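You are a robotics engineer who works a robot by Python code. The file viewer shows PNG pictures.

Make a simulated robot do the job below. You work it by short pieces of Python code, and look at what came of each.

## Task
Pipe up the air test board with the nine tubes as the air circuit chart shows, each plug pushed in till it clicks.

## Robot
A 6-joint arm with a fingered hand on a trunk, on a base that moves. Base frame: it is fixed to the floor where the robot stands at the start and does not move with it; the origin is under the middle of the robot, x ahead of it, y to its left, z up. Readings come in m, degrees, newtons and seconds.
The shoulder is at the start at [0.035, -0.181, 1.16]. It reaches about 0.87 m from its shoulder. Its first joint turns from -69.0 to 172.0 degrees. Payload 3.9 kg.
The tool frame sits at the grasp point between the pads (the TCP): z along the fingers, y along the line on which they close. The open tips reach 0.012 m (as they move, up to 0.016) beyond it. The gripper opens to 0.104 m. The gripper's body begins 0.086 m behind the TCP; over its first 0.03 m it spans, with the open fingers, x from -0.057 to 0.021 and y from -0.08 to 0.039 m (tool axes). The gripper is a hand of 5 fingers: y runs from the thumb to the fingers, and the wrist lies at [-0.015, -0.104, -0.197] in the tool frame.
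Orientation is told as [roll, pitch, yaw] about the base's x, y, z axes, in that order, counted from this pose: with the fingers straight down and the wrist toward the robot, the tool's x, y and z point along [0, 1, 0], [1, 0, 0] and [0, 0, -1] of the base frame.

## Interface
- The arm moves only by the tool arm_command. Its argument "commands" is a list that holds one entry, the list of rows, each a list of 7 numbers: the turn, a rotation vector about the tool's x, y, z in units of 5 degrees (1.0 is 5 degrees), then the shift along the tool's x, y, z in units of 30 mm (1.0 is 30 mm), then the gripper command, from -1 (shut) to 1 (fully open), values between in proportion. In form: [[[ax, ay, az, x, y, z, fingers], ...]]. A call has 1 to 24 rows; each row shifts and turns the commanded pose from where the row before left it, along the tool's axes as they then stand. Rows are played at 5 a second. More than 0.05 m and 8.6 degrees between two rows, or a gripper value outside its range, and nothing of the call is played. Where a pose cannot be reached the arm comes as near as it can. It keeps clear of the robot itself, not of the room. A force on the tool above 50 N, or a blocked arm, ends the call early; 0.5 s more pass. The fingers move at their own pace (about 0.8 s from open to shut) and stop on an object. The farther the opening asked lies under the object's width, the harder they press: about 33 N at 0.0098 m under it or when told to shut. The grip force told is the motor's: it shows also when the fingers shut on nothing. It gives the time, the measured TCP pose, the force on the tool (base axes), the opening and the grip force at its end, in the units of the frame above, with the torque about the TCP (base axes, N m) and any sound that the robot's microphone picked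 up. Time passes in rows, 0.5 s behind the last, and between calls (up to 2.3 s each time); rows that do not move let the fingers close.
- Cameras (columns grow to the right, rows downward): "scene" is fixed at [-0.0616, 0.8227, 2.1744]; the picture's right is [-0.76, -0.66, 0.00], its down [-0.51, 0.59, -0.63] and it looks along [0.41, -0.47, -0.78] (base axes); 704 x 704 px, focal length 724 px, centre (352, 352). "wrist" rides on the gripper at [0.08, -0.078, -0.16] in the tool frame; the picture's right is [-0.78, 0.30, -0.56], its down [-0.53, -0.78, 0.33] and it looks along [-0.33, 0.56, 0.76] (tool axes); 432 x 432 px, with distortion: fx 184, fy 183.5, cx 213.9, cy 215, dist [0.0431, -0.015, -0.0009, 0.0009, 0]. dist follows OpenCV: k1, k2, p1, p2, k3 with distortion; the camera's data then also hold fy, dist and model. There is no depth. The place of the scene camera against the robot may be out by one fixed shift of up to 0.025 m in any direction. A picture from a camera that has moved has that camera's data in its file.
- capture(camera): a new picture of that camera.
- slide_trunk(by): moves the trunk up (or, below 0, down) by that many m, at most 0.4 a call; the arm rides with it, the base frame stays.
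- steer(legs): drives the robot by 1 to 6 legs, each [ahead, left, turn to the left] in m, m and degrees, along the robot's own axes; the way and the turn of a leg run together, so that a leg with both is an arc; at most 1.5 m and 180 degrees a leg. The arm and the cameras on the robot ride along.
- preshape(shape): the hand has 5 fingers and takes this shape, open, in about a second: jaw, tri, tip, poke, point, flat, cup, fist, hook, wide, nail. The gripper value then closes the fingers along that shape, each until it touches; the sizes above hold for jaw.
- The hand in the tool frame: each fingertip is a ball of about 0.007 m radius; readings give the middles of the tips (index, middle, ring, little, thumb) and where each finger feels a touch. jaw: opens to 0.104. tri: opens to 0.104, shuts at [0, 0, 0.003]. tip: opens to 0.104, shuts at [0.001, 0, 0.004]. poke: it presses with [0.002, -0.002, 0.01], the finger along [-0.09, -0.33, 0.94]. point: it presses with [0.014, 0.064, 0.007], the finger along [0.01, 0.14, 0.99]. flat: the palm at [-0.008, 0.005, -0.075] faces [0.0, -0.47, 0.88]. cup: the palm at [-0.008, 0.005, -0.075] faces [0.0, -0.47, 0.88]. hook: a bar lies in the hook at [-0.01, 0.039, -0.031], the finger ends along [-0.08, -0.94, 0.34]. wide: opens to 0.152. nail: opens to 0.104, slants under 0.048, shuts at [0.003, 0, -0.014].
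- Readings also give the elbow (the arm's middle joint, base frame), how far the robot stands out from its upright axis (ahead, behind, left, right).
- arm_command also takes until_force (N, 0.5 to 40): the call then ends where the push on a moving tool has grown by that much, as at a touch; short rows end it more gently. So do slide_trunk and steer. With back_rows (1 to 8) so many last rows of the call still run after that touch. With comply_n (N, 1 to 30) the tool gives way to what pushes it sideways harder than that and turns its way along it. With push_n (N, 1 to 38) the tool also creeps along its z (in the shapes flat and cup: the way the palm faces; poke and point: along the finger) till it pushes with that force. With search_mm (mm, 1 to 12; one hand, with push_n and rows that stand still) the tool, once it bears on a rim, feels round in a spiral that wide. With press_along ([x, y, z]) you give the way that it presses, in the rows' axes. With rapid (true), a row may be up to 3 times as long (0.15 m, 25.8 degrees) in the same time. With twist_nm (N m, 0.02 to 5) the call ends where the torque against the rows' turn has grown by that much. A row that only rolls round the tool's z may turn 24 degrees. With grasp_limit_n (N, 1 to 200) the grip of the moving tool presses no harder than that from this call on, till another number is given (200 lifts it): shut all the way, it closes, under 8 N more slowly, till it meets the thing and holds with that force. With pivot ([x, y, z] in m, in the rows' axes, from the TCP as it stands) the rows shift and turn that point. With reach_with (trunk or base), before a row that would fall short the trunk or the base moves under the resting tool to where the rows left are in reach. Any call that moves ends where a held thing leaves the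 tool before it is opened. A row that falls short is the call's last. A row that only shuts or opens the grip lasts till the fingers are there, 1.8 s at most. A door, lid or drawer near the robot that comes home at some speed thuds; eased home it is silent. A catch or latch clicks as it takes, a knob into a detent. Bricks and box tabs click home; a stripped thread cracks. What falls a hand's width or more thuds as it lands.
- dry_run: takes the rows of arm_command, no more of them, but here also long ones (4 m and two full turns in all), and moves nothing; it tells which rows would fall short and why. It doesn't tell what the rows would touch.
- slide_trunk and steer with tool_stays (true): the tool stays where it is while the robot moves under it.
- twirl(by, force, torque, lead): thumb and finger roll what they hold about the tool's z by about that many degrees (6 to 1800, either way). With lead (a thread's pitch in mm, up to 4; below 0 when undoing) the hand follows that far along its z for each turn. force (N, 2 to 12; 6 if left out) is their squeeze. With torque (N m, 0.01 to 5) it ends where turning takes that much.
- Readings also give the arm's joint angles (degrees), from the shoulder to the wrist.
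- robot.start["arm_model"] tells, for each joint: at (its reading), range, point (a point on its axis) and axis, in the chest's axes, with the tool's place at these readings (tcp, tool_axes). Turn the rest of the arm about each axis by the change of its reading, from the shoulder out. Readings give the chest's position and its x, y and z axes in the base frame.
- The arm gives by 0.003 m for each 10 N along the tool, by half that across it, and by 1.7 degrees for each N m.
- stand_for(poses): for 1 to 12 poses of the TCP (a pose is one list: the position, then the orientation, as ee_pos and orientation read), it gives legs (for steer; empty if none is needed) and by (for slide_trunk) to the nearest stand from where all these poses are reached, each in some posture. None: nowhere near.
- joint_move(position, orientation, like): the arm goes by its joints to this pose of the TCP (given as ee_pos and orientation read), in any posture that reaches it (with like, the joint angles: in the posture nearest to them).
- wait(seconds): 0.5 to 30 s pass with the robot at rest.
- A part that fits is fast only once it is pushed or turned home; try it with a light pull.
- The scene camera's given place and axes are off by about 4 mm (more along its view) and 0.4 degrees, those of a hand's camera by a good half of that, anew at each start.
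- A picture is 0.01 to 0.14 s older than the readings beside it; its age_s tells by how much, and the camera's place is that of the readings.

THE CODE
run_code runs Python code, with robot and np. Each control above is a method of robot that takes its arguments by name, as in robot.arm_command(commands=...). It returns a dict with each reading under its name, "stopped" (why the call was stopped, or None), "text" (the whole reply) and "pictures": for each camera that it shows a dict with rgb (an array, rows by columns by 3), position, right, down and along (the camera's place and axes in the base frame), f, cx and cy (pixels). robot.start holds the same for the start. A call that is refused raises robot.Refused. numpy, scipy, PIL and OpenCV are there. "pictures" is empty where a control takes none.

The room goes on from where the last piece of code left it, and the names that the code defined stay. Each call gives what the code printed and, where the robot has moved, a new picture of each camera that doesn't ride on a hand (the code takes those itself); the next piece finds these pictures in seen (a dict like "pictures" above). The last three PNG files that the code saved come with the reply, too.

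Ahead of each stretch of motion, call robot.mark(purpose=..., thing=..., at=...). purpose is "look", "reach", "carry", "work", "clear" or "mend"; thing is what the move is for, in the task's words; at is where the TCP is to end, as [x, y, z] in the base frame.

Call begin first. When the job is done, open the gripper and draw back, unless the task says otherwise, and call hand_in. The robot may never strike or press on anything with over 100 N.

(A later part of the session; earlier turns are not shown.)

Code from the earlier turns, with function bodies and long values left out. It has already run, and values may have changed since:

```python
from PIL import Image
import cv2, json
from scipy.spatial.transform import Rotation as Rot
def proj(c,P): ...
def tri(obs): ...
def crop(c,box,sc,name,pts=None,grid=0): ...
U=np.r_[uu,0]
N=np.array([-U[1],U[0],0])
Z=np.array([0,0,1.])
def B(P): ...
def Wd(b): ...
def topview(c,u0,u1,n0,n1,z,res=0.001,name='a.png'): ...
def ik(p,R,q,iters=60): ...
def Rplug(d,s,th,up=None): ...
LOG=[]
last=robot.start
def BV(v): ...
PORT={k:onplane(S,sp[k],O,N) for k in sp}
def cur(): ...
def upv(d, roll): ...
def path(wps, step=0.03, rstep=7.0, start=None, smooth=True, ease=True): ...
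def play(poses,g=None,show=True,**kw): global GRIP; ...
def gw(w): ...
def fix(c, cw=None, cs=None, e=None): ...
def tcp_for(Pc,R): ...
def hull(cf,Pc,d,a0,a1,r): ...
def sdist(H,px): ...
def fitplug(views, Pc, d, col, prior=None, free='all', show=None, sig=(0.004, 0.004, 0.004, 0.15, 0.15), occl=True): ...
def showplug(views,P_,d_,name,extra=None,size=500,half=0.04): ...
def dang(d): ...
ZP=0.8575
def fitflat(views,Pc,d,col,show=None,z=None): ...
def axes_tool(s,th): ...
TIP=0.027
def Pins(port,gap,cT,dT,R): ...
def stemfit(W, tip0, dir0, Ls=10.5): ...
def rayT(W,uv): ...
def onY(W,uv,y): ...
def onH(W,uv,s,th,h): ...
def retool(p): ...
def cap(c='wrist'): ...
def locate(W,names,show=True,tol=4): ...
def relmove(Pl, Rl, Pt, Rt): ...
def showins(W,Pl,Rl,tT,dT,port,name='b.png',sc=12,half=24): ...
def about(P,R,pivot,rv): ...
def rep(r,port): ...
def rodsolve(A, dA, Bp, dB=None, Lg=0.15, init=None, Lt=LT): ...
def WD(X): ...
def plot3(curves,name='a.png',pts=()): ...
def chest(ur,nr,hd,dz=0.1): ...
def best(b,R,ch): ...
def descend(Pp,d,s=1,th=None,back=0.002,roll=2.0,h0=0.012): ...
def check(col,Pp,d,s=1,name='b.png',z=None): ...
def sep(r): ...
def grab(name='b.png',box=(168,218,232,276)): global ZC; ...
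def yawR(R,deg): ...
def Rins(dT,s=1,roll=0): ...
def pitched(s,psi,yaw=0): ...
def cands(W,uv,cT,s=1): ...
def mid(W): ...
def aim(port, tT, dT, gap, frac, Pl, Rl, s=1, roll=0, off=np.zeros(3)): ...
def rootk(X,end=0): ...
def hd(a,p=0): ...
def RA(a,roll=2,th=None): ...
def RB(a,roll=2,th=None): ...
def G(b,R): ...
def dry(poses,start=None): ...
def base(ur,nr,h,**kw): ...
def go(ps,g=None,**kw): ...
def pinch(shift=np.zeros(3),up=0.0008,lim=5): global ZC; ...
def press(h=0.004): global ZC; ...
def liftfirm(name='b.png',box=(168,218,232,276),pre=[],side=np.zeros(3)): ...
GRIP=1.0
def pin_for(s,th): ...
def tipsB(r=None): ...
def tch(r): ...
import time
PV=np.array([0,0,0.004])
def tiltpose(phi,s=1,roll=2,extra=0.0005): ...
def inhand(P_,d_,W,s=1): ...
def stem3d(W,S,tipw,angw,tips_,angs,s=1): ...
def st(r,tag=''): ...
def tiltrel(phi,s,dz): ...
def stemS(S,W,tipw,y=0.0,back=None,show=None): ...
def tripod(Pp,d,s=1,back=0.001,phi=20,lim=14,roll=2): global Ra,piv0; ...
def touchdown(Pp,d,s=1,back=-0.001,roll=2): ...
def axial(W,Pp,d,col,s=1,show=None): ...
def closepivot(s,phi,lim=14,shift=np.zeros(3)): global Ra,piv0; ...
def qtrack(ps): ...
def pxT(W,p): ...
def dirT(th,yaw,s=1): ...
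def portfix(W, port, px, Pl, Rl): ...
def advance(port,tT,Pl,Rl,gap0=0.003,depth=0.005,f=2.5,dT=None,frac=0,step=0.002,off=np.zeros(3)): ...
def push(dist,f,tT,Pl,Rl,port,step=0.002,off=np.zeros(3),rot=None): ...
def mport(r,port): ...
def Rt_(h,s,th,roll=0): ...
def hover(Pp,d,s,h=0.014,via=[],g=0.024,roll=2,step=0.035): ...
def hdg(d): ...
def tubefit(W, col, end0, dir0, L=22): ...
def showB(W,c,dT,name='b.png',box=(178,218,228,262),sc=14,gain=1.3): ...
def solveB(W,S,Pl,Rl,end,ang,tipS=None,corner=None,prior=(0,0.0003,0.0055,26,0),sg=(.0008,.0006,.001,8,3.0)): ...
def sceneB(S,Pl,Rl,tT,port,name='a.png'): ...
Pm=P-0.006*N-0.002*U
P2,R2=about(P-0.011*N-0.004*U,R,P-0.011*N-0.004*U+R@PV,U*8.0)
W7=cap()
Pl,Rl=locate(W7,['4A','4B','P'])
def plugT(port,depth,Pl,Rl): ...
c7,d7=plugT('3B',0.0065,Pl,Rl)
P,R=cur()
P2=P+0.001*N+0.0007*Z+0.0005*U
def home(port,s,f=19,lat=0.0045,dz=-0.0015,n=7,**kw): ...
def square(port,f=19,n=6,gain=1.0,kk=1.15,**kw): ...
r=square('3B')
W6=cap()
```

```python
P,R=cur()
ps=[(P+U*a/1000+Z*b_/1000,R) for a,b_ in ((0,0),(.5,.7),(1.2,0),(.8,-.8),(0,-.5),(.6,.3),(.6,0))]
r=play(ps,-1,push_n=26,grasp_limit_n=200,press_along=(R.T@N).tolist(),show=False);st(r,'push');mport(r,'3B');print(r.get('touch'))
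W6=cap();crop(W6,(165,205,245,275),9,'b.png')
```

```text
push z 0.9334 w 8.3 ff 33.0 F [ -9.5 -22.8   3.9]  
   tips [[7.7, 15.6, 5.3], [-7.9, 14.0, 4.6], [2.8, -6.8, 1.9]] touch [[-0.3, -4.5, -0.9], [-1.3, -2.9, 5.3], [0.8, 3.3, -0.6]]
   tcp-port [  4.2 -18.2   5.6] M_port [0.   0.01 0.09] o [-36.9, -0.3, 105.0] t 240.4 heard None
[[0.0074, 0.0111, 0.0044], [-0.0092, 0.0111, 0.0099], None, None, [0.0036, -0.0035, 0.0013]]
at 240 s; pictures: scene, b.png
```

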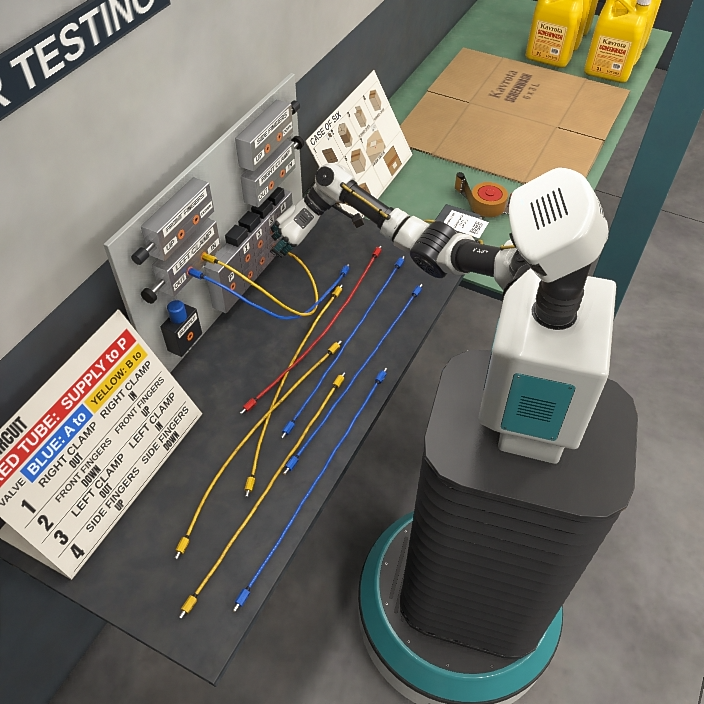

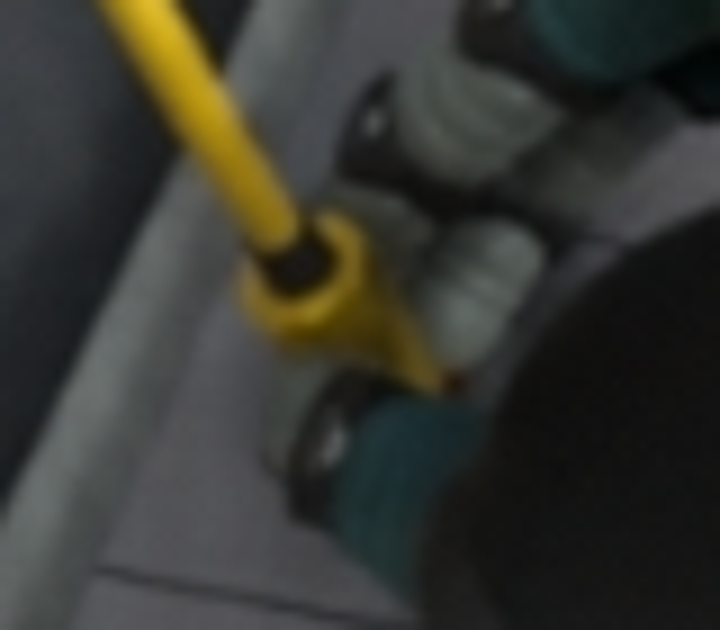

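```python
def depthB(W,port,col,names,show='b.png',d0=0.008):
    Pl,Rl=locate(W,names,tol=6,show=False);c,dT=plugT(port,d0,Pl,Rl)
    p=pxT(W,[c-0.0222*dT,c-0.036*dT]);e=tubefit(W,col,p[0],p[1]-p[0])
    res=[]
    for dep in (0.004,0.007,0.010,0.013):
        c,dT=plugT(port,dep,Pl,Rl);res.append((dep*1000,np.round(pxT(W,c-0.0222*dT)[0],1).tolist()))
    print('collar end',np.round(e[0],1),'ang %.1f'%e[1],'pred ang %.1f'%np.degrees(np.arctan2(*(p[0]-p[1])[::-1])),res)
    c,dT=plugT(port,0.013,Pl,Rl)
    if show: showB(W,c,dT,show)
    return Pl,Rl
_=depthB(W6,'3B','y',['4A','4B','P'])
```

```text
collar end [196.  231.5] ang 58.6 pred ang 59.6 [(4.0, [194.3, 225.6]), (7.0, [195.4, 227.4]), (10.0, [196.5, 229.3]), (13.0, [197.5, 231.1])]
at 240 s; pictures: b.png
```

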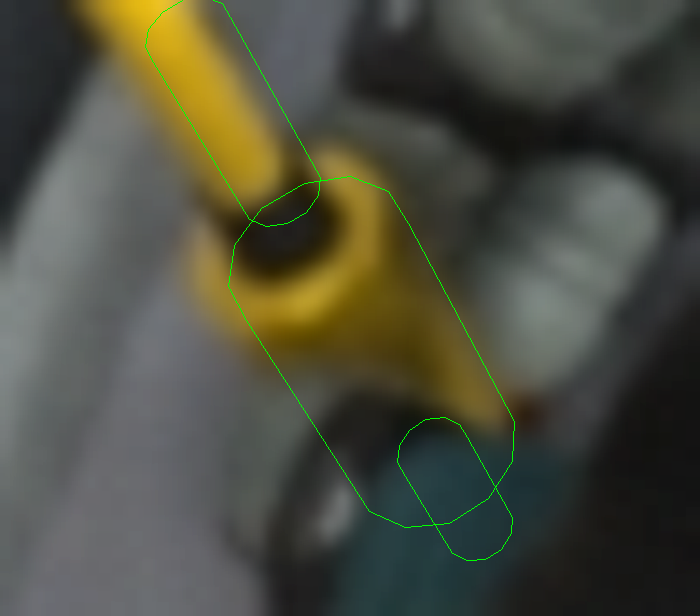

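```python
P,R=cur()
ps=[(P+U*a/1000+Z*b_/1000,R) for a,b_ in ((0,.8),(.8,1.5),(0,2),(-1,1.5),(-1,.8),(0,.8))]
r=play(ps,-1,push_n=27,press_along=(R.T@N).tolist(),show=False);st(r,'push');mport(r,'3B');print(r.get('touch'))
W6=cap();_=depthB(W6,'3B','y',['4A','4B','P'])
```

```text
push z 0.9336 w 8.4 ff 32.9 F [ -8.5 -25.8   1.4]  
   tips [[7.7, 15.6, 5.3], [-7.9, 14.0, 4.6], [2.8, -6.8, 1.9]] touch [[-0.7, -4.4, -1.7], [-0.8, -2.0, 5.1], [0.9, 3.2, -0.7]]
   tcp-port [  4.2 -17.9   5.8] M_port [-0.   -0.03  0.12] o [-36.9, -0.4, 105.1] t 241.8 heard None
[[0.007, 0.0112, 0.0036], [-0.0087, 0.012, 0.0097], None, None, [0.0037, -0.0036, 0.0012]]

collar end [195.8 231.5] ang 58.9 pred ang 59.5 [(4.0, [194.0, 225.3]), (7.0, [195.1, 227.2]), (10.0, [196.2, 229.0]), (13.0, [197.3, 230.8])]
at 242 s; pictures: scene, b.png
```

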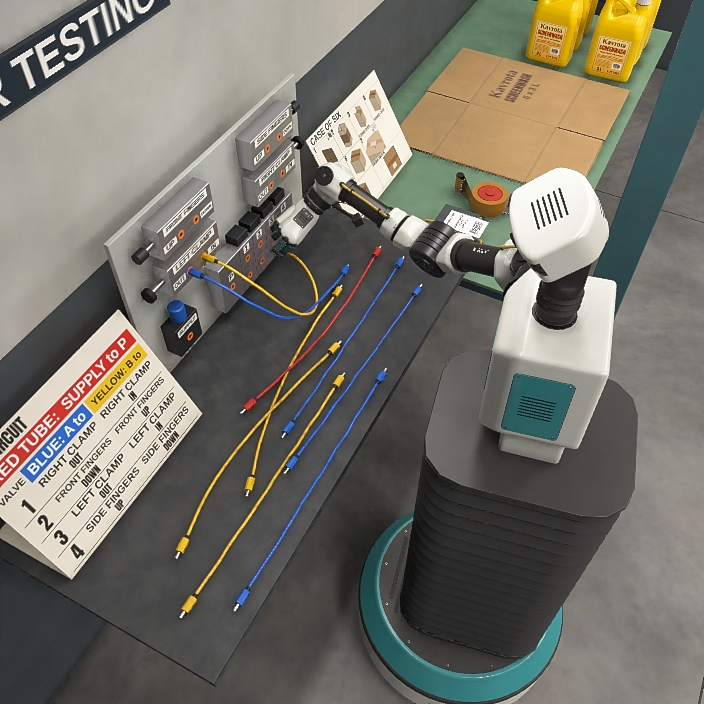

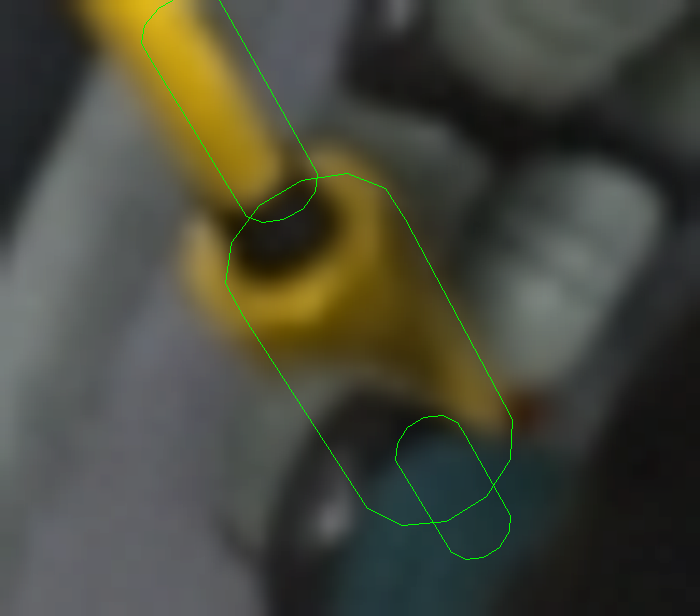

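```python
print(LOG[-2]['text']);print([ (r_['clock'],r_['heard']) for r_ in LOG if r_.get('heard')])
Pl,Rl=locate(W6,['4A','4B','P'],tol=6)
e=np.r_[Pl-W6['tcp'],Rot.from_matrix(Rl@W6['R'].T).as_rotvec()];Wf=fix(W6,e=e)
ims=[]
for k in ('LC_IN','LC_OUT'):
    uv=proj(Wf,PORT[k]-0.014*N)[0];box=(int(uv[0])-22,int(uv[1])-26,int(uv[0])+22,int(uv[1])+22)
    a=np.ascontiguousarray(crop(Wf,box,12,None));T=lambda H:np.round(((H+.5-box[:2])*12-.5)).astype(np.int32)
    cv2.polylines(a,[T(hull(Wf,PORT[k]-0.014*N,N,-.014,.014,.007))],True,(0,255,0),1);ims.append(a)
Image.fromarray(np.hstack(ims)).save('a.png')
```

```text
clock: 240.4
ee_pos: [0.9642, -0.086, 0.9334]
orientation: [-36.9, -0.3, 105.0]
wrist_force: [-24.4, 3.8, 3.9]
moment: [0.06, 0.07, 0.36]
grip_width: 0.0083
finger_force: 33.0
shape: tri
fingertips: [[0.0077, 0.0156, 0.0053], [-0.0079, 0.014, 0.0046], [-0.0253, -0.0041, -0.0658], [-0.0369, -0.0055, -0.0708], [0.0028, -0.0068, 0.0019]]
touch: [[0.0074, 0.0111, 0.0044], [-0.0092, 0.0111, 0.0099], -, -, [0.0036, -0.0035, 0.0013]]
joint angles: [46.3, 33.6, 0.0, 55.8, 67.3, -78.1, -110.3]
elbow: [0.5779, -0.1905, 1.0944]
joints allow a turn about the tool's z of: [260.0, -30.0]
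trunk travel left (down, up): [-0.368, 0.089]
robot x, y, heading: [0.211, 0.044, 25.0]
stands out: [0.651, 0.302, 0.284, 0.577]
chest position: [0.1879, 0.0295, 1.2657]
chest axes: [[0.9065, 0.4218, -0.0196], [-0.4219, 0.9067, 0.0007], [0.0181, 0.0076, 0.9998]]
[(30.4, 'thud'), (71.7, 'snap'), (124.4, 'thud'), (200.6, 'snap')]
4A ([3.25, 1.23], np.float64(1.1)); 4B ([2.78, 0.93], np.float64(1.12)); P ([1.46, 0.71], np.float64(1.3)); 
loc-read [ 0.0001 -0.0004 -0.0006] rms px 0.07
at 242 s; pictures: a.png
```

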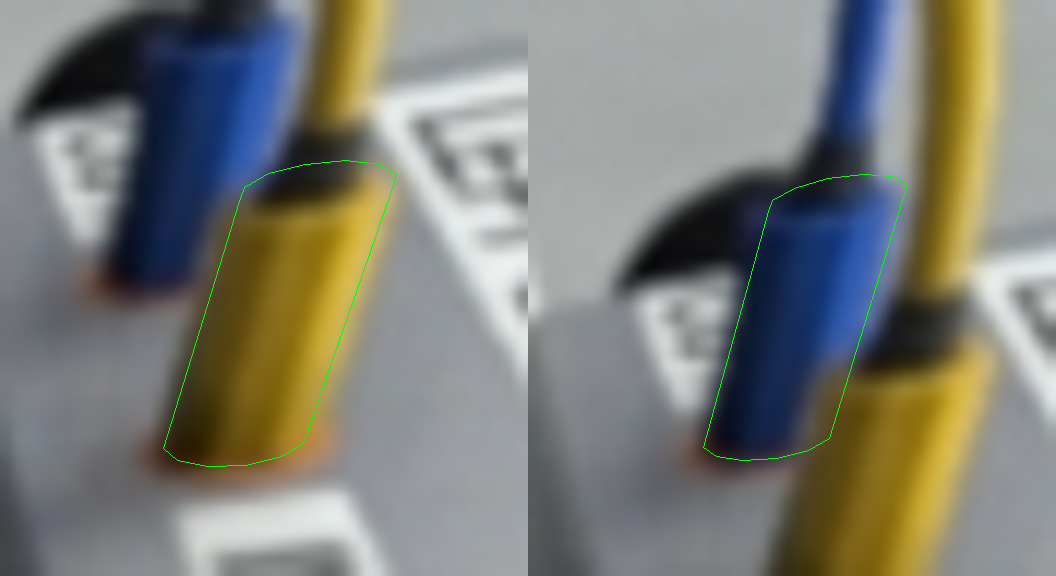

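```python
def unload(extra=np.zeros(3),g=0.020):
    r=last;P,R=cur();F=BV(np.array(r['wrist_force']));v=U*F[0]*0.0008+N*F[1]*0.00052+Z*F[2]*0.0005
    r=play([(P+0.5*v,R),(P+0.9*v,R),(P+v,R),(P+v+extra,R)],[-1,-1,gw(g),gw(g)],show=False);st(r,'open');return r
r=unload(-0.005*N);mport(r,'3B')
W7=cap();Pl,Rl=depthB(W7,'3B','y',['4A','4B','P'],d0=0.012);print(np.round(plugT('3B',0.0125,Pl,Rl)[0]*1000,1))
```

```text
open z 0.9351 w 20.9 ff 0.1 F [-0.5  0.8  0.1]  
   tips [[8.4, 18.5, 3.9], [-9.0, 17.8, 4.3], [2.2, -16.7, 3.0]] touch [None, None, None]
   tcp-port [  0.9 -22.9   7.3] M_port [-0.   -0.02 -0.04] o [-37.6, -0.1, 104.1] t 243.8 heard None

collar end [196.7 235.3] ang 58.9 pred ang 58.6 [(4.0, [194.1, 230.6]), (7.0, [195.2, 232.3]), (10.0, [196.2, 234.0]), (13.0, [197.3, 235.7])]
[-3.3  2.1 10.8]
at 244 s; pictures: scene, b.png
```

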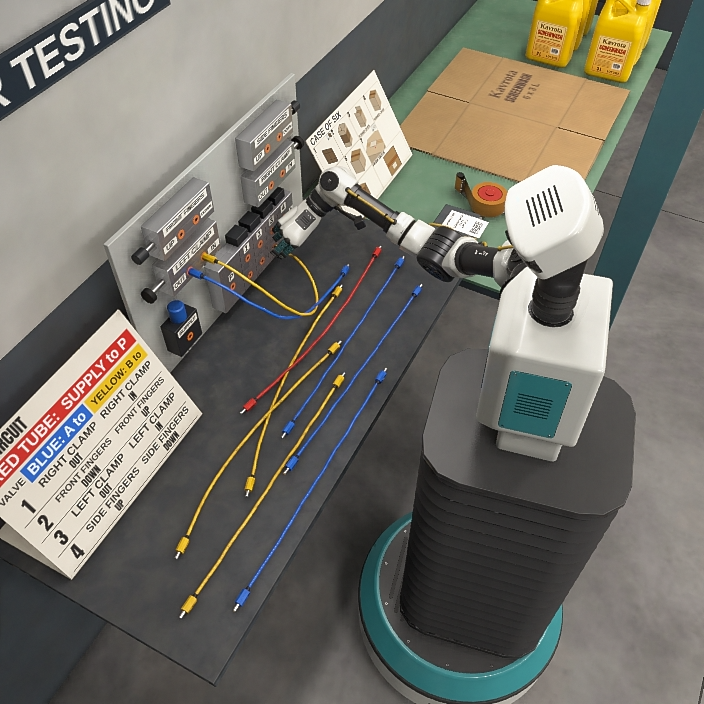

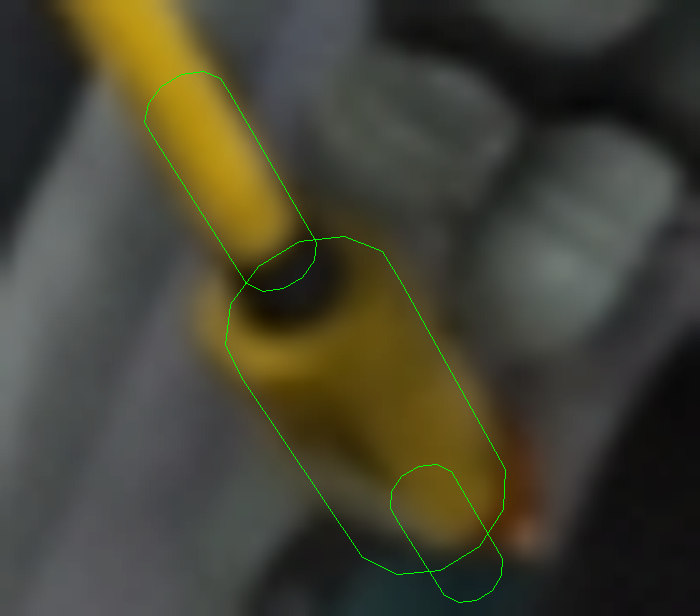

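```python
def rearpose(port,s,depth,Pl,Rl,back=0.008,tilt=None,dz=0.0003):
    R_=Rl if tilt is None else Rt_(90,s,tilt)
    Pt=PORT[port]+(depth-TIP-back)*N+dz*Z-R_@np.array([0,0,0.0037]);return relmove(Pl,Rl,Pt,R_)
P2,R2=rearpose('3B',-1,0.012,Pl,Rl,back=0.008,tilt=34)
r=play([(P2,R2)]*2,[GRIP,-1],grasp_limit_n=30,show=False);st(r,'close');mport(r,'3B')
r=home('3B',-1,f=23,lat=0.006,dz=0.0,n=7)
W6=cap();_=depthB(W6,'3B','y',['4A','4B','P'],d0=0.012)
```

```text
close z 0.9317 w 7.7 ff 30.4 F [-0.2  2.1  0.4]  
   tips [[5.8, 11.0, 3.4], [-7.8, 10.9, 3.1], [-1.2, -13.3, 3.5]] touch [[0.1, -4.0, -0.4], [2.2, -4.2, 1.7], [1.4, 5.4, 0.9]]
   tcp-port [ -1.7 -24.2   3.9] M_port [0.01 0.02 0.  ] o [-34.3, 0.1, 103.5] t 244.9 heard None
home z 0.9353 w 4.3 ff 29.0 F [ -8.1 -19.1   5.2]  snap
   tips [[17.1, 10.2, 3.8], [-7.4, 11.6, 3.8], [4.1, -10.2, 2.6]] touch [[-0.9, -2.3, -1.8], [-0.1, -2.5, 5.1], [1.1, 4.6, 1.0]]
   tcp-port [  1.7 -16.    7.5] M_port [ 0.63 -0.19 -0.02] o [-34.8, 0.1, 104.1] t 246.8 heard snap
   KNUCKLE [None, [-0.0471, 0.0107, -0.0417]]

collar end [195.2 236.3] ang 54.6 pred ang 55.5 [(4.0, [191.3, 227.4]), (7.0, [192.5, 229.3]), (10.0, [193.8, 231.1]), (13.0, [195.0, 232.8])]
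at 247 s; pictures: scene, b.png
```

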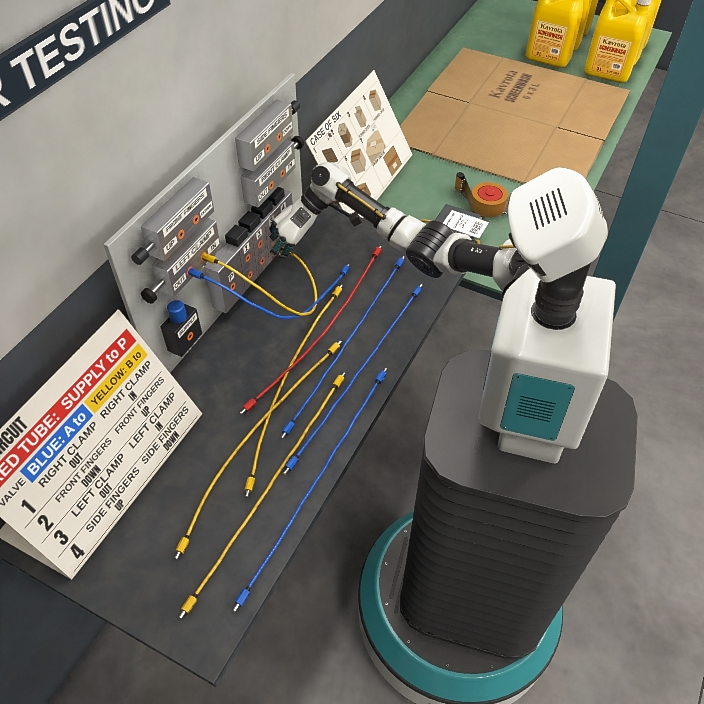

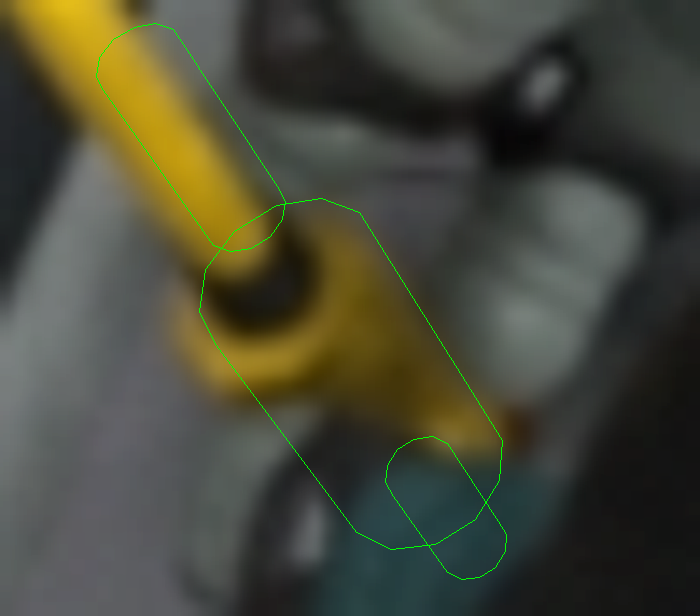

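```python
def pullcheck(port,extra=0.007,f=5):
    r=last;P,R=cur();F=BV(np.array(r['wrist_force']));lat=U*F[0]*0.0008+Z*F[2]*0.0005;L=-F[1]*0.00052
    ps=[(P+lat*0.6-N*L*0.5,R),(P+lat-N*L,R)]+[(P+lat-N*(L+x),R) for x in np.linspace(extra/2,extra,2)]
    r=play(ps,-1,show=False);st(r,'pull');mport(r,port);return r
r=pullcheck('3B',extra=0.008)
W6=cap();_=depthB(W6,'3B','y',['4A','4B','P'],d0=0.012)
```

```text
pull z 0.9328 w 4.2 ff 29.8 F [-0.6  1.8 -1.6]  
   tips [[11.1, 9.9, 4.7], [-8.3, 12.4, 4.4], [-2.0, -9.7, 1.9]] touch [[-3.8, -1.3, -1.5], [1.6, -3.2, -0.1], [-0.2, 3.7, 1.3]]
   tcp-port [  0.1 -24.4   5. ] M_port [ 0.15 -0.05  0.11] o [-34.4, 0.2, 103.4] t 248.1 heard None

collar end [201.9 239.3] ang 61.3 pred ang 54.2 [(4.0, [194.7, 233.4]), (7.0, [195.9, 235.1]), (10.0, [197.1, 236.7]), (13.0, [198.3, 238.4])]
at 248 s; pictures: scene, b.png
```

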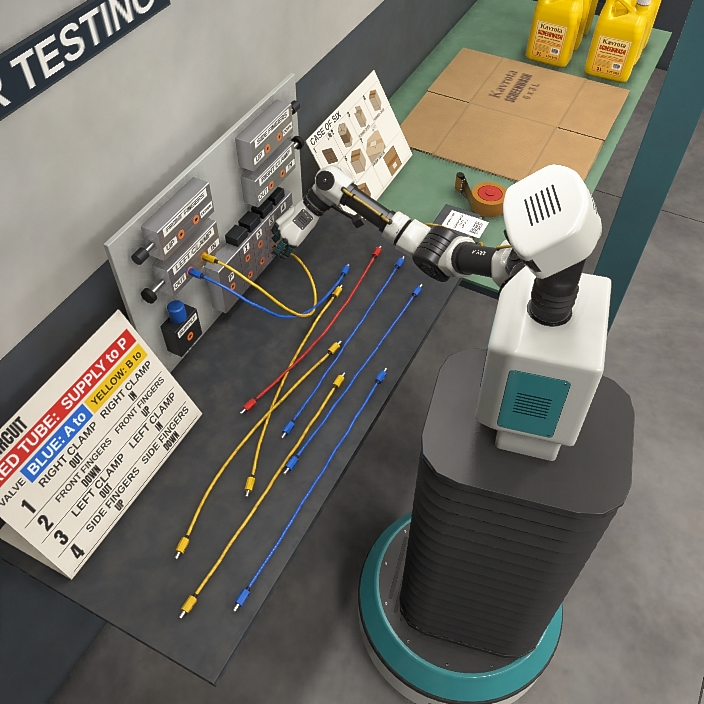

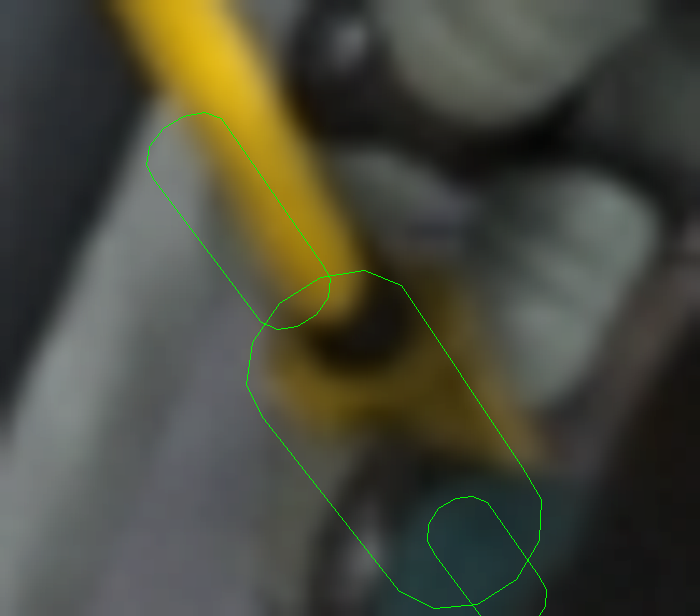

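```python
P,R=cur()
r=play([(P-0.002*N-0.001*Z,R),(P-0.0045*N-0.0015*Z,R)],-1,show=False);st(r,'pull');mport(r,'3B')
```

```text
pull z 0.9328 w 3.3 ff 30.5 F [ 1.9  6.4 -0.9]  
   tips [[10.5, 7.7, 4.1], [-12.0, 12.3, 4.8], [-4.3, -8.9, 2.5]] touch [[-3.4, -2.2, -1.1], [1.1, -4.5, 1.5], [0.4, 4.4, 0.4]]
   tcp-port [ -1.4 -26.9   5. ] M_port [0.   0.06 0.09] o [-34.5, 0.4, 103.5] t 248.9 heard None
at 249 s; pictures: scene
```

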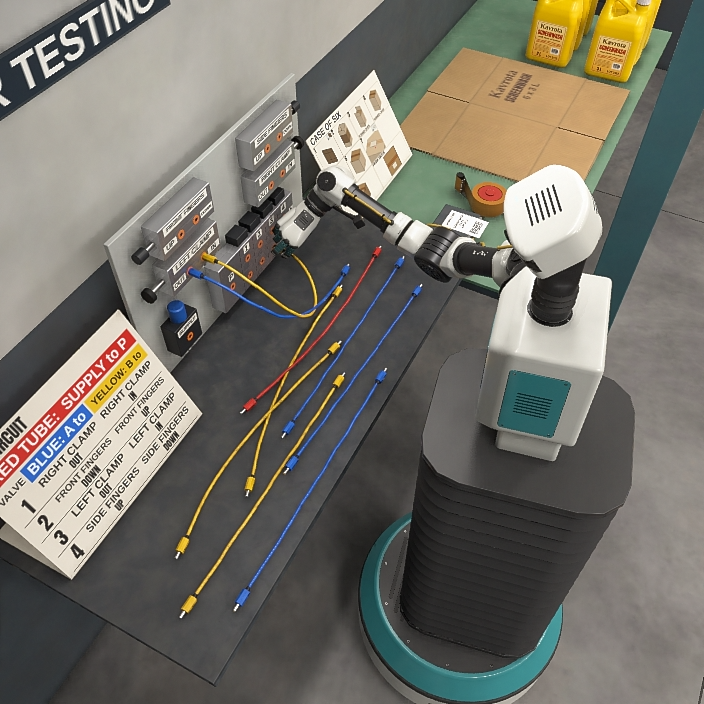

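```python
S=cap('scene');Sf=fix(S);W=cap()
topview(Sf,-0.15,0.35,-0.42,0.02,ZP,0.0005,'a.png')
Image.fromarray(W['rgb']).resize((1080,1080),Image.BICUBIC).save('b.png')
```

```text
at 249 s; pictures: a.png, b.png
```

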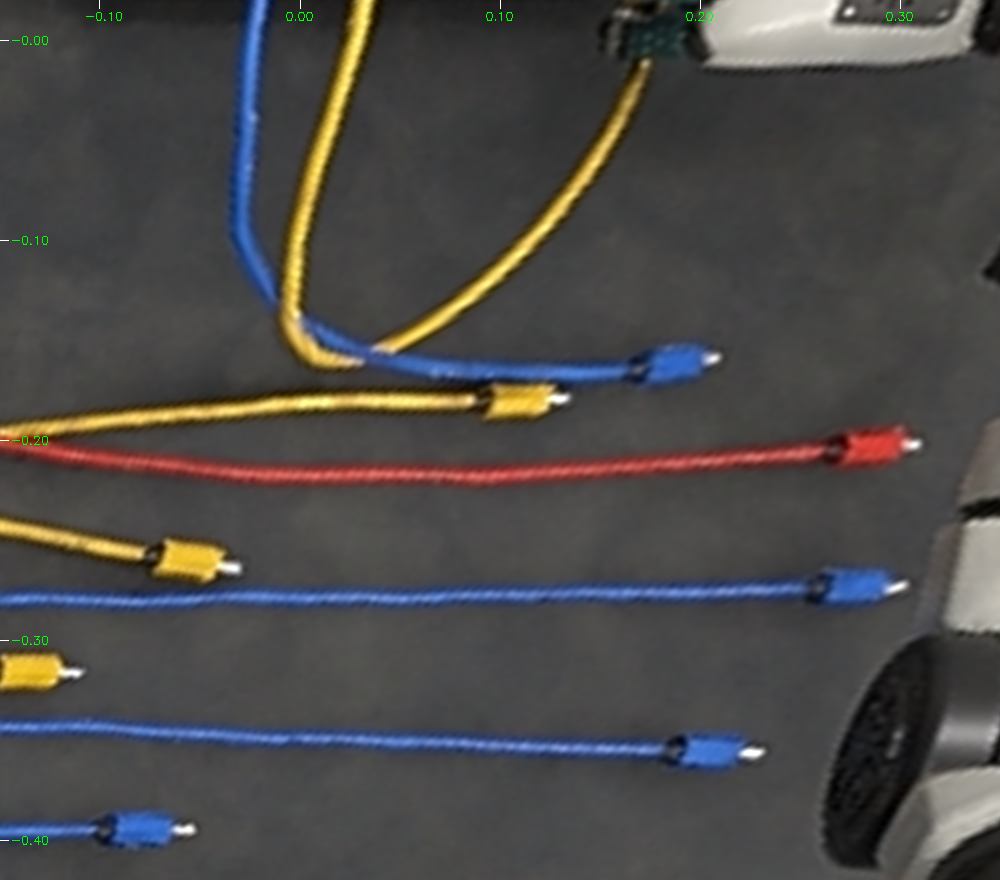

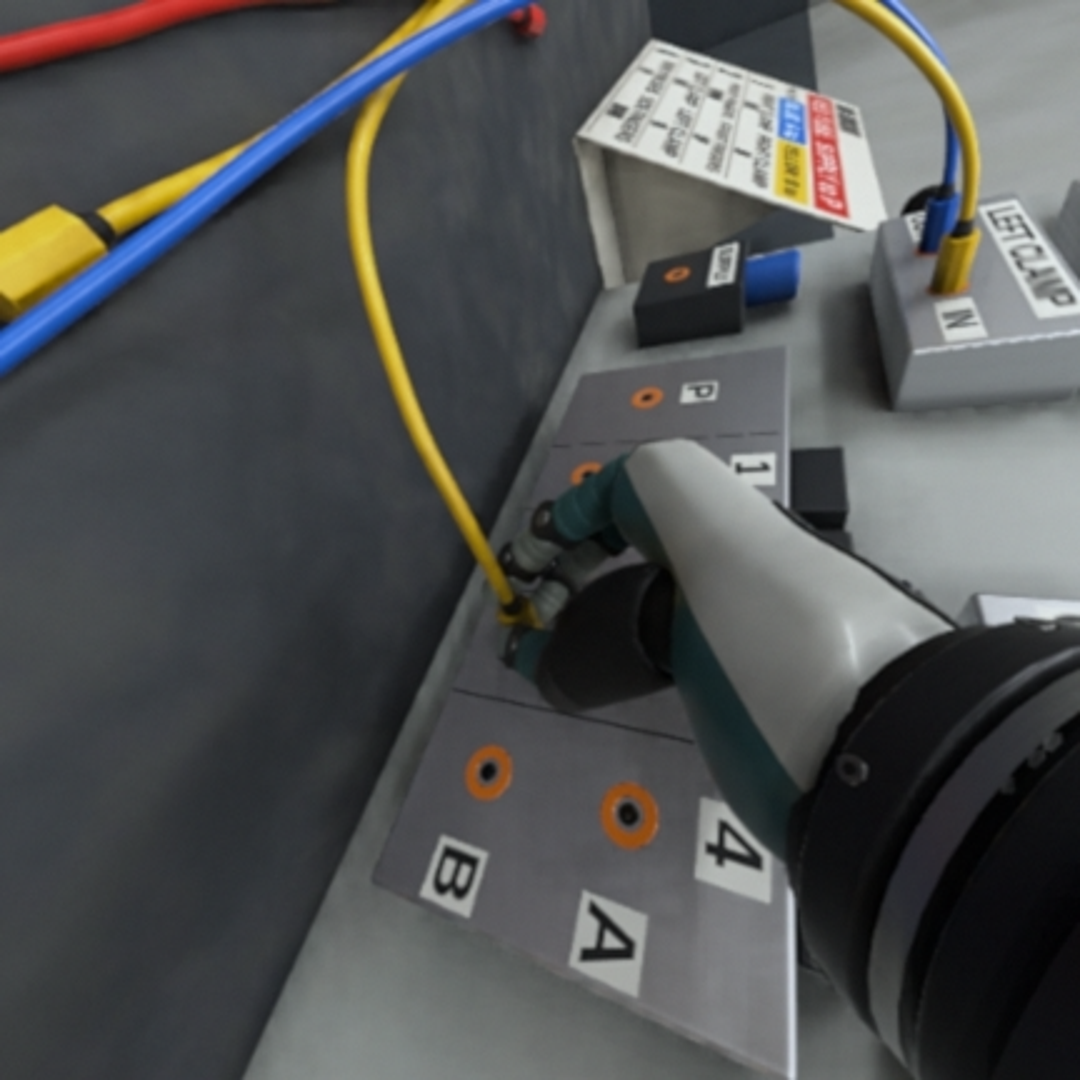

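```python
Pl,Rl=locate(W,['4A','4B','P'],tol=6,show=False);Wf=fix(W,e=np.r_[Pl-W['tcp'],Rot.from_matrix(Rl@W['R'].T).as_rotvec()])
def curve3d(ca,pa,cb,pb):
    # points of a curve seen in two views; pb: polyline in cb
    pb=np.array(pb,float);t=np.linspace(0,len(pb)-1,200);pb=np.c_[np.interp(t,range(len(pb)),pb[:,0]),np.interp(t,range(len(pb)),pb[:,1])];out=[]
    for p in pa:
        k=min(range(len(pb)),key=lambda i:tri([(ca,p),(cb,pb[i])])[1][0]);P_,res=tri([(ca,p),(cb,pb[k])]);out.append(P_);print(np.round(B(P_),3),round(res[0]*1000,1))
    return out
pb=proj(Sf,np.array([Wd([u,n,ZP]) for u,n in ((-.03,-.09),(-.015,-.125),(.01,-.145),(.05,-.161),(.10,-.167),(.16,-.166),(.2,-.16))]))
_=curve3d(Wf,[(np.array(p)+.5)/2.5-.5 for p in ((0,360),(150,235),(300,118),(400,60),(500,8))],Sf,pb)
Pp,d=fitflat([S],Wd([.109,-.180,ZP]),hd(2),'y',show='a.png');print(B(Pp),hdg(d))
```

```text
[ 0.132 -0.167  0.859] 0.0
[ 0.086 -0.173  0.871] 0.1
[ 0.035 -0.18   0.893] 0.0
[-0.004 -0.181  0.909] 0.0
[-0.045 -0.181  0.93 ] 0.1
[ 0.1047 -0.181   0.8575] 3.5963292869034866
at 249 s; pictures: a.png
```

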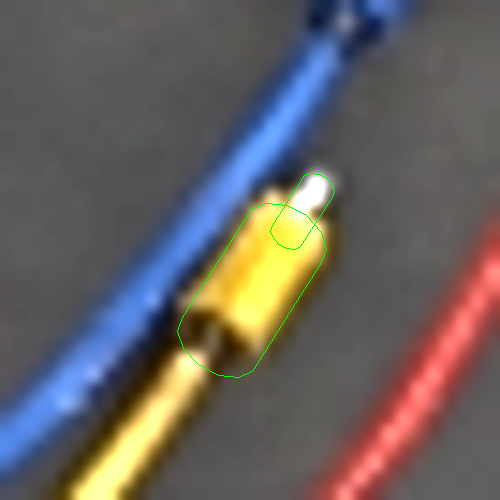

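```python
tests={'y4R 0':((-.135,-.317,.862),Rt_(0,-1,0,2)),'y4R 31':((-.135,-.317,.87),Rt_(0,-1,31,2)),'mid':((-.03,-.22,.99),Rt_(40,-1,30,0)),
 '2B 30':((.055,-.03,.933),Rt_(90,-1,30)),'2B 38':((.055,-.016,.933),Rt_(90,-1,38)),'b1R 0':((.187,-.16,.862),Rt_(10,-1,0,2)),'3A 30':((.11,-.03,.988),Rt_(90,-1,30)),'3A 38':((.11,-.016,.988),Rt_(90,-1,38))}
def evalst(tests,stands,dz=0.1):
    for stn in stands:
        ch=chest(*stn,dz=dz);print(stn,{k:(lambda m:(m[0],None if m[1] is None else np.round(m[1][[1,3,5]]).astype(int).tolist()))(best(b,R_,ch)) for k,(b,R_) in tests.items()})
evalst(tests,[(-.19,-.72,11),(-.19,-.72,25),(-.26,-.72,20),(-.3,-.72,15),(-.25,-.76,22)])
```

```text
(-0.19, -0.72, 11) {'y4R 0': (-99, None), 'y4R 31': (-99, None), 'mid': (15, [-4, 128, -95]), '2B 30': (32, [28, 64, -82]), '2B 38': (39, [28, 67, -75]), 'b1R 0': (39, [45, 92, -63]), '3A 30': (26, [34, 61, -88]), '3A 38': (34, [35, 64, -81])}
(-0.19, -0.72, 25) {'y4R 0': (6, [-16, 129, -82]), 'y4R 31': (-99, None), 'mid': (4, [35, 140, -89]), '2B 30': (30, [54, 79, -68]), '2B 38': (30, [55, 81, -58]), 'b1R 0': (-99, None), '3A 30': (21, [63, 75, -71]), '3A 38': (19, [66, 78, -61])}
(-0.26, -0.72, 20) {'y4R 0': (11, [-1, 132, -85]), 'y4R 31': (-99, None), 'mid': (-99, None), '2B 30': (35, [49, 63, -77]), '2B 38': (34, [50, 66, -69]), 'b1R 0': (-2, [88, 88, -18]), '3A 30': (30, [54, 55, -85]), '3A 38': (29, [56, 59, -76])}
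(-0.3, -0.72, 15) {'y4R 0': (12, [5, 132, -84]), 'y4R 31': (1, [-22, 119, -72]), 'mid': (-99, None), '2B 30': (19, [42, 45, -83]), '2B 38': (24, [43, 49, -76]), 'b1R 0': (21, [64, 77, -48]), '3A 30': (-99, None), '3A 38': (7, [46, 33, -84])}
(-0.25, -0.76, 22) {'y4R 0': (16, [4, 127, -86]), 'y4R 31': (5, [-18, 112, -78]), 'mid': (12, [66, 132, -67]), '2B 30': (20, [45, 45, -79]), '2B 38': (24, [46, 50, -72]), 'b1R 0': (15, [70, 81, -40]), '3A 30': (0, [48, 24, -86]), '3A 38': (14, [50, 39, -80])}
at 249 s; pictures: none, as the robot has not moved
```

```python
def marg2(q):
    return min(q[1]+12,82-q[1],140-q[3],q[3]-28,q[5]+113,-q[5]-12,(165-abs(q[6]))/2,(160-abs(q[4]))/2,q[0]+60)
def bestq(b,R_,ch):
    c,Rc=ch;p=Rc.T@(Wd(b)-c);Rr=Rc.T@R_
    for s_ in ([20,25,0,85,20,-70,0],[35,30,0,70,65,-75,-95],[50,15,0,70,-35,-95,90]):
        q,e=ik(p,Rr,s_,25)
        if e<1e-3 and q[5]<0 and q[1]<90: return marg2(q),q
    return -99,None
def search(tests,us,ns,hs,dzs,top=6):
    out=[]
    for ur in us:
      for nr in ns:
        for h in hs:
          for dz in dzs:
            ch=chest(ur,nr,h,dz);m=99;ms=[]
            for k,(b,R_) in tests.items():
                mm=bestq(b,R_,ch)[0];ms.append(int(mm));m=min(m,mm)
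                if m<0: break
            if m>=0: out.append((round(m,1),ur,nr,h,dz,ms))
    out.sort(reverse=True);print(list(tests))
    for o in out[:top]: print(o)
    return out
t0=time.time()
T1={k:tests[k] for k in ('y4R 31','2B 30','y4R 0','2B 38')}
o=search(T1,(-.4,-.33,-.26,-.19,-.12),(-.72,-.77,-.82),(5,15,25,35,45),(0.0,0.1,0.18));print(time.time()-t0)
```

```text
['y4R 31', '2B 30', 'y4R 0', '2B 38']
(np.float64(10.3), -0.12, -0.82, 45, 0.18, [10, 17, 23, 20])
(np.float64(10.0), -0.12, -0.82, 45, 0.1, [10, 12, 17, 10])
(np.float64(8.5), -0.19, -0.82, 45, 0.1, [13, 10, 11, 8])
(np.float64(8.4), -0.19, -0.77, 45, 0.18, [12, 8, 19, 8])
(np.float64(7.2), -0.26, -0.72, 35, 0.18, [7, 12, 14, 12])
(np.float64(6.3), -0.26, -0.77, 35, 0.1, [14, 15, 6, 13])
9.325975894927979
at 249 s; pictures: none, as the robot has not moved
```

```python
Pp,d=fitflat([S],Wd([.186,-.161,ZP]),hd(12),'b',show='a.png');print(B(Pp),hdg(d))
def release(g=0.024,up=0.035,back=0.015):
    r=last;P,R=cur();F=BV(np.array(r['wrist_force']));v=U*F[0]*0.0008+N*F[1]*0.00052+Z*F[2]*0.0005
    return [(P+v,R),(P+v-0.001*N+0.002*Z,R)],(P+v-back*N+up*Z,R)
def leave_to_hover(Pp,d,s,via,h=0.014,g=0.025,roll=2,up=0.035,back=0.015,thing=''):
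    p0,w0=release(g,up,back);Rg=Rplug(d,s,0,upv(d,roll*s))
    ps=p0+path([w0]+via+[(tcp_for(Pp+(h+0.035)*Z,Rg),Rg),(tcp_for(Pp+h*Z,Rg),Rg)],step=0.03,rstep=8,start=p0[-1])
    tr=qtrack(ps);print(len(ps),'rows; q2 min',min(t[0][1] for t in tr),'q4 max',max(t[0][3-1] for t in tr),'q6 min',min(t[0][4] for t in tr),'err',max(t[1] for t in tr))
    robot.mark(purpose='reach',thing=thing,at=tcp_for(Pp,Rg).tolist())
    return go(ps,gw(g))
TH=0;PIN=np.array([0.0,-0.0005,0.004])
r=leave_to_hover(Pp,d,-1,[(Wd([.15,-.10,.97]),Rt_(55,-1,20))],thing='free plug of the first blue tube')
W,P_,d_=check('b',Pp,d,s=-1);print(B(P_),hdg(d_))
Image.fromarray(W['rgb']).resize((1080,1080),Image.BICUBIC).save('c.png')
```

```text
[ 0.1819 -0.1626  0.8575] 8.250609656566889
17 rows; q2 min 34 q4 max 100 q6 min -80 err 0.0
t 253.1 B [ 0.1828 -0.1664  0.876 ] o [0.5, 2.2, 21.8] F(u,n,z) [ 0.1 -0.1  0.2] w 0.0264 ff 0.0 q [  6  47  98  43 -65  10] | stop: None {"joints allow a turn about the tool's z of": [160.0, -90.0]}
   plug vs pinch: fwd 0.0029 y 0.0042 up -0.0148 yaw -1.8
[ 0.1838 -0.1625  0.8575] 6.232543394553903
at 253 s; pictures: scene, a.png, b.png, c.png
```

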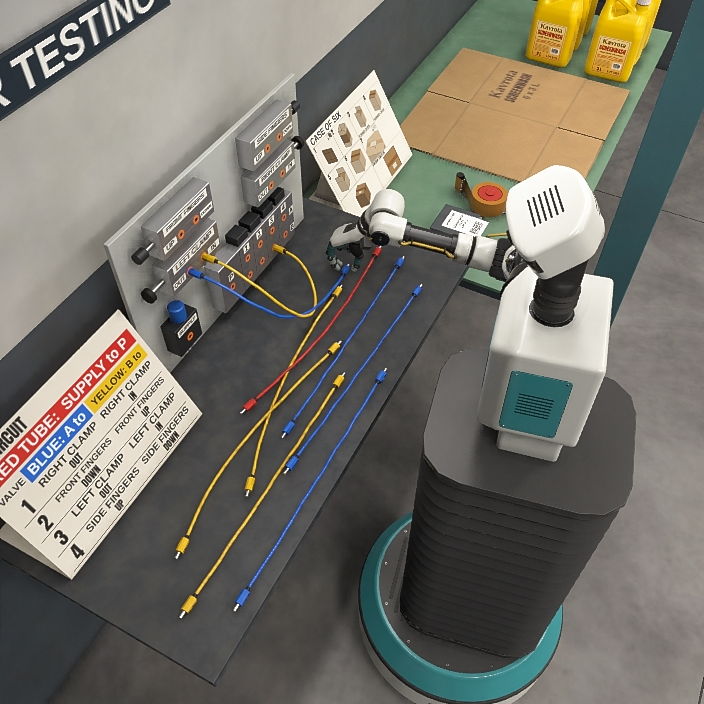

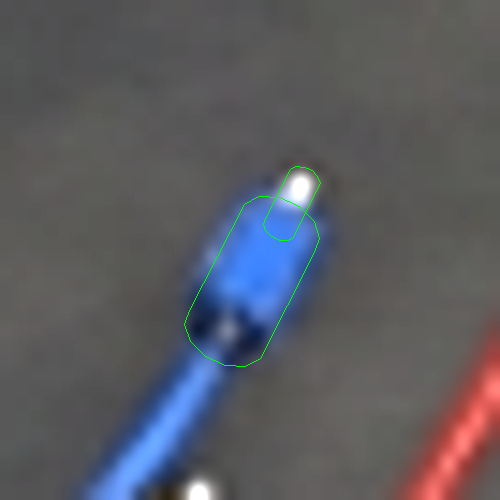

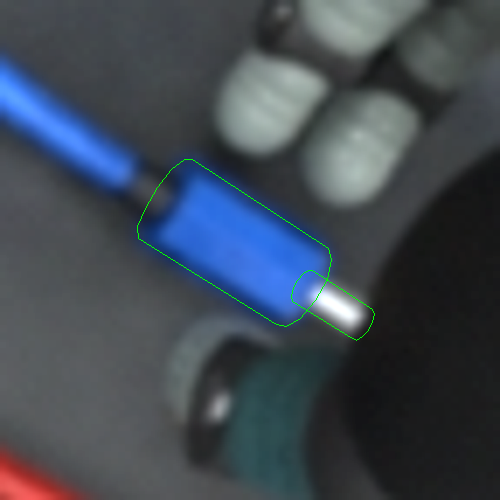

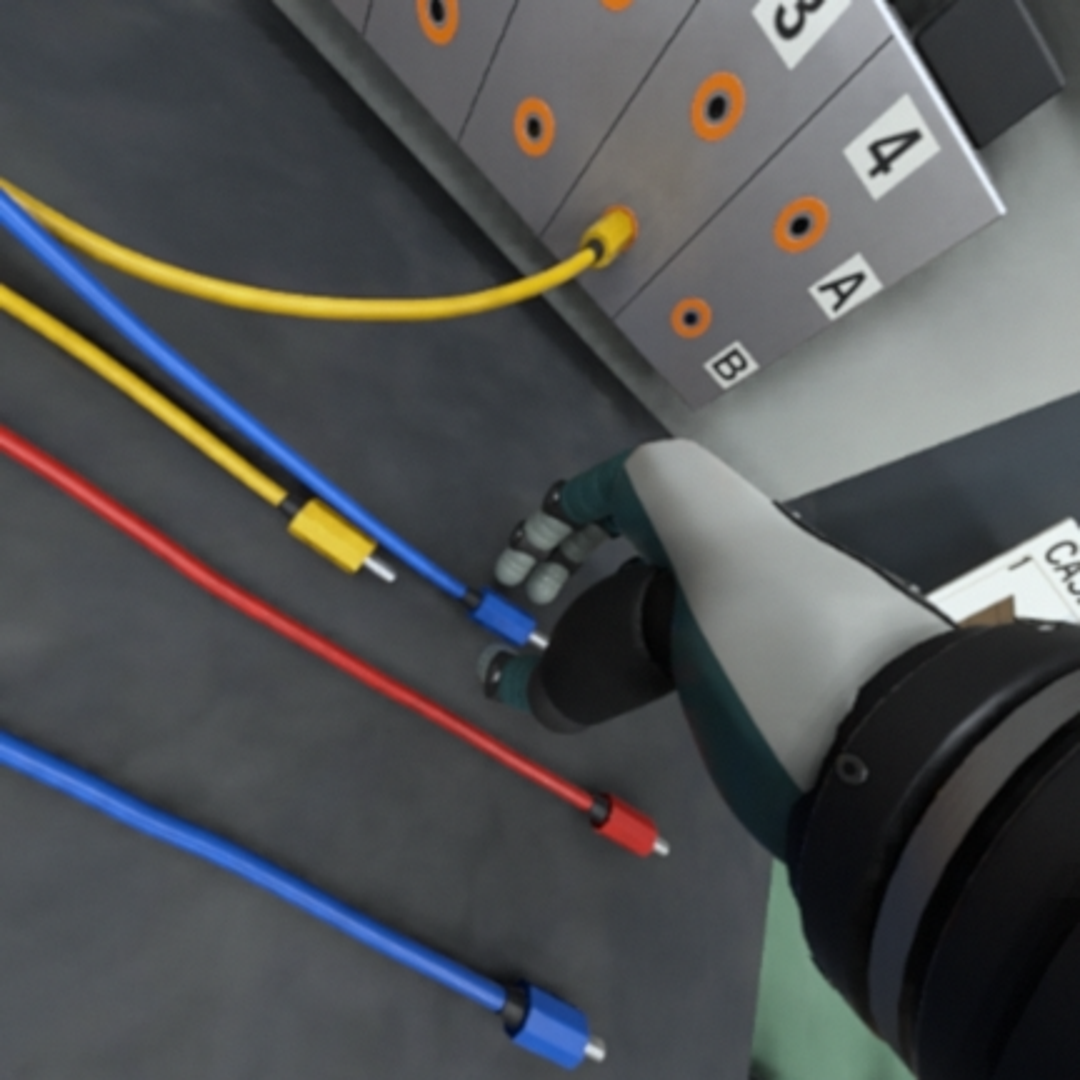

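```python
Py2,dy2=fitflat([W],Wd([.105,-.181,ZP]),hd(3),'y');print('y2R',B(Py2),hdg(dy2))
def leave_to_hover(Pp,d,s,via,h=0.014,g=0.025,roll=2,up=0.035,back=0.015,thing='',step=0.03):
    r=last;P,R=cur();F=BV(np.array(r['wrist_force']));v=(U*F[0]*0.0008+N*F[1]*0.00052+Z*F[2]*0.0005)*(np.linalg.norm(F)>2.5)
    Rg=Rplug(d,s,0,upv(d,roll*s));p0=[(P,R),(P-0.001*N+0.002*Z,R)]
    ps=p0+path([(P-back*N+up*Z,R)]+via+[(tcp_for(Pp+(h+0.035)*Z,Rg),Rg),(tcp_for(Pp+h*Z,Rg),Rg)],step=step,rstep=8,start=p0[-1])
    tr=qtrack(ps);print(len(ps),'rows; q2',min(t[0][1] for t in tr),max(t[0][1] for t in tr),'q4 max',max(t[0][2] for t in tr),'q6 min',min(t[0][4] for t in tr),'err',max(t[1] for t in tr))
    robot.mark(purpose='reach',thing=thing,at=tcp_for(Pp,Rg).tolist())
    return go([(p+v,R_) for p,R_ in ps],gw(g))
Pp=P_;d=hd(7)
touchdown(Pp,d,s=-1,back=0.0)
Wt=cap();c,dT=axial(Wt,Pp,d,'b',s=-1,show='a.png')
```

```text
y2R [ 0.108  -0.18    0.8575] 1.1969428682523018
touch z 0.8619 w 26.1 ff 0.0 F [ 0.4 -0.2 -0.4] stopped in row 4: the force on the tool changed by 
   tips [[8.3, 19.5, 4.2], [-9.0, 19.9, 3.6], [-0.4, -20.0, 3.2]] touch [None, None, None]
   in hand c [-0.6 -2.3  5.6] theta 0.2 yaw -2.2 world pitch 0.0
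at 255 s; pictures: scene, a.png
```

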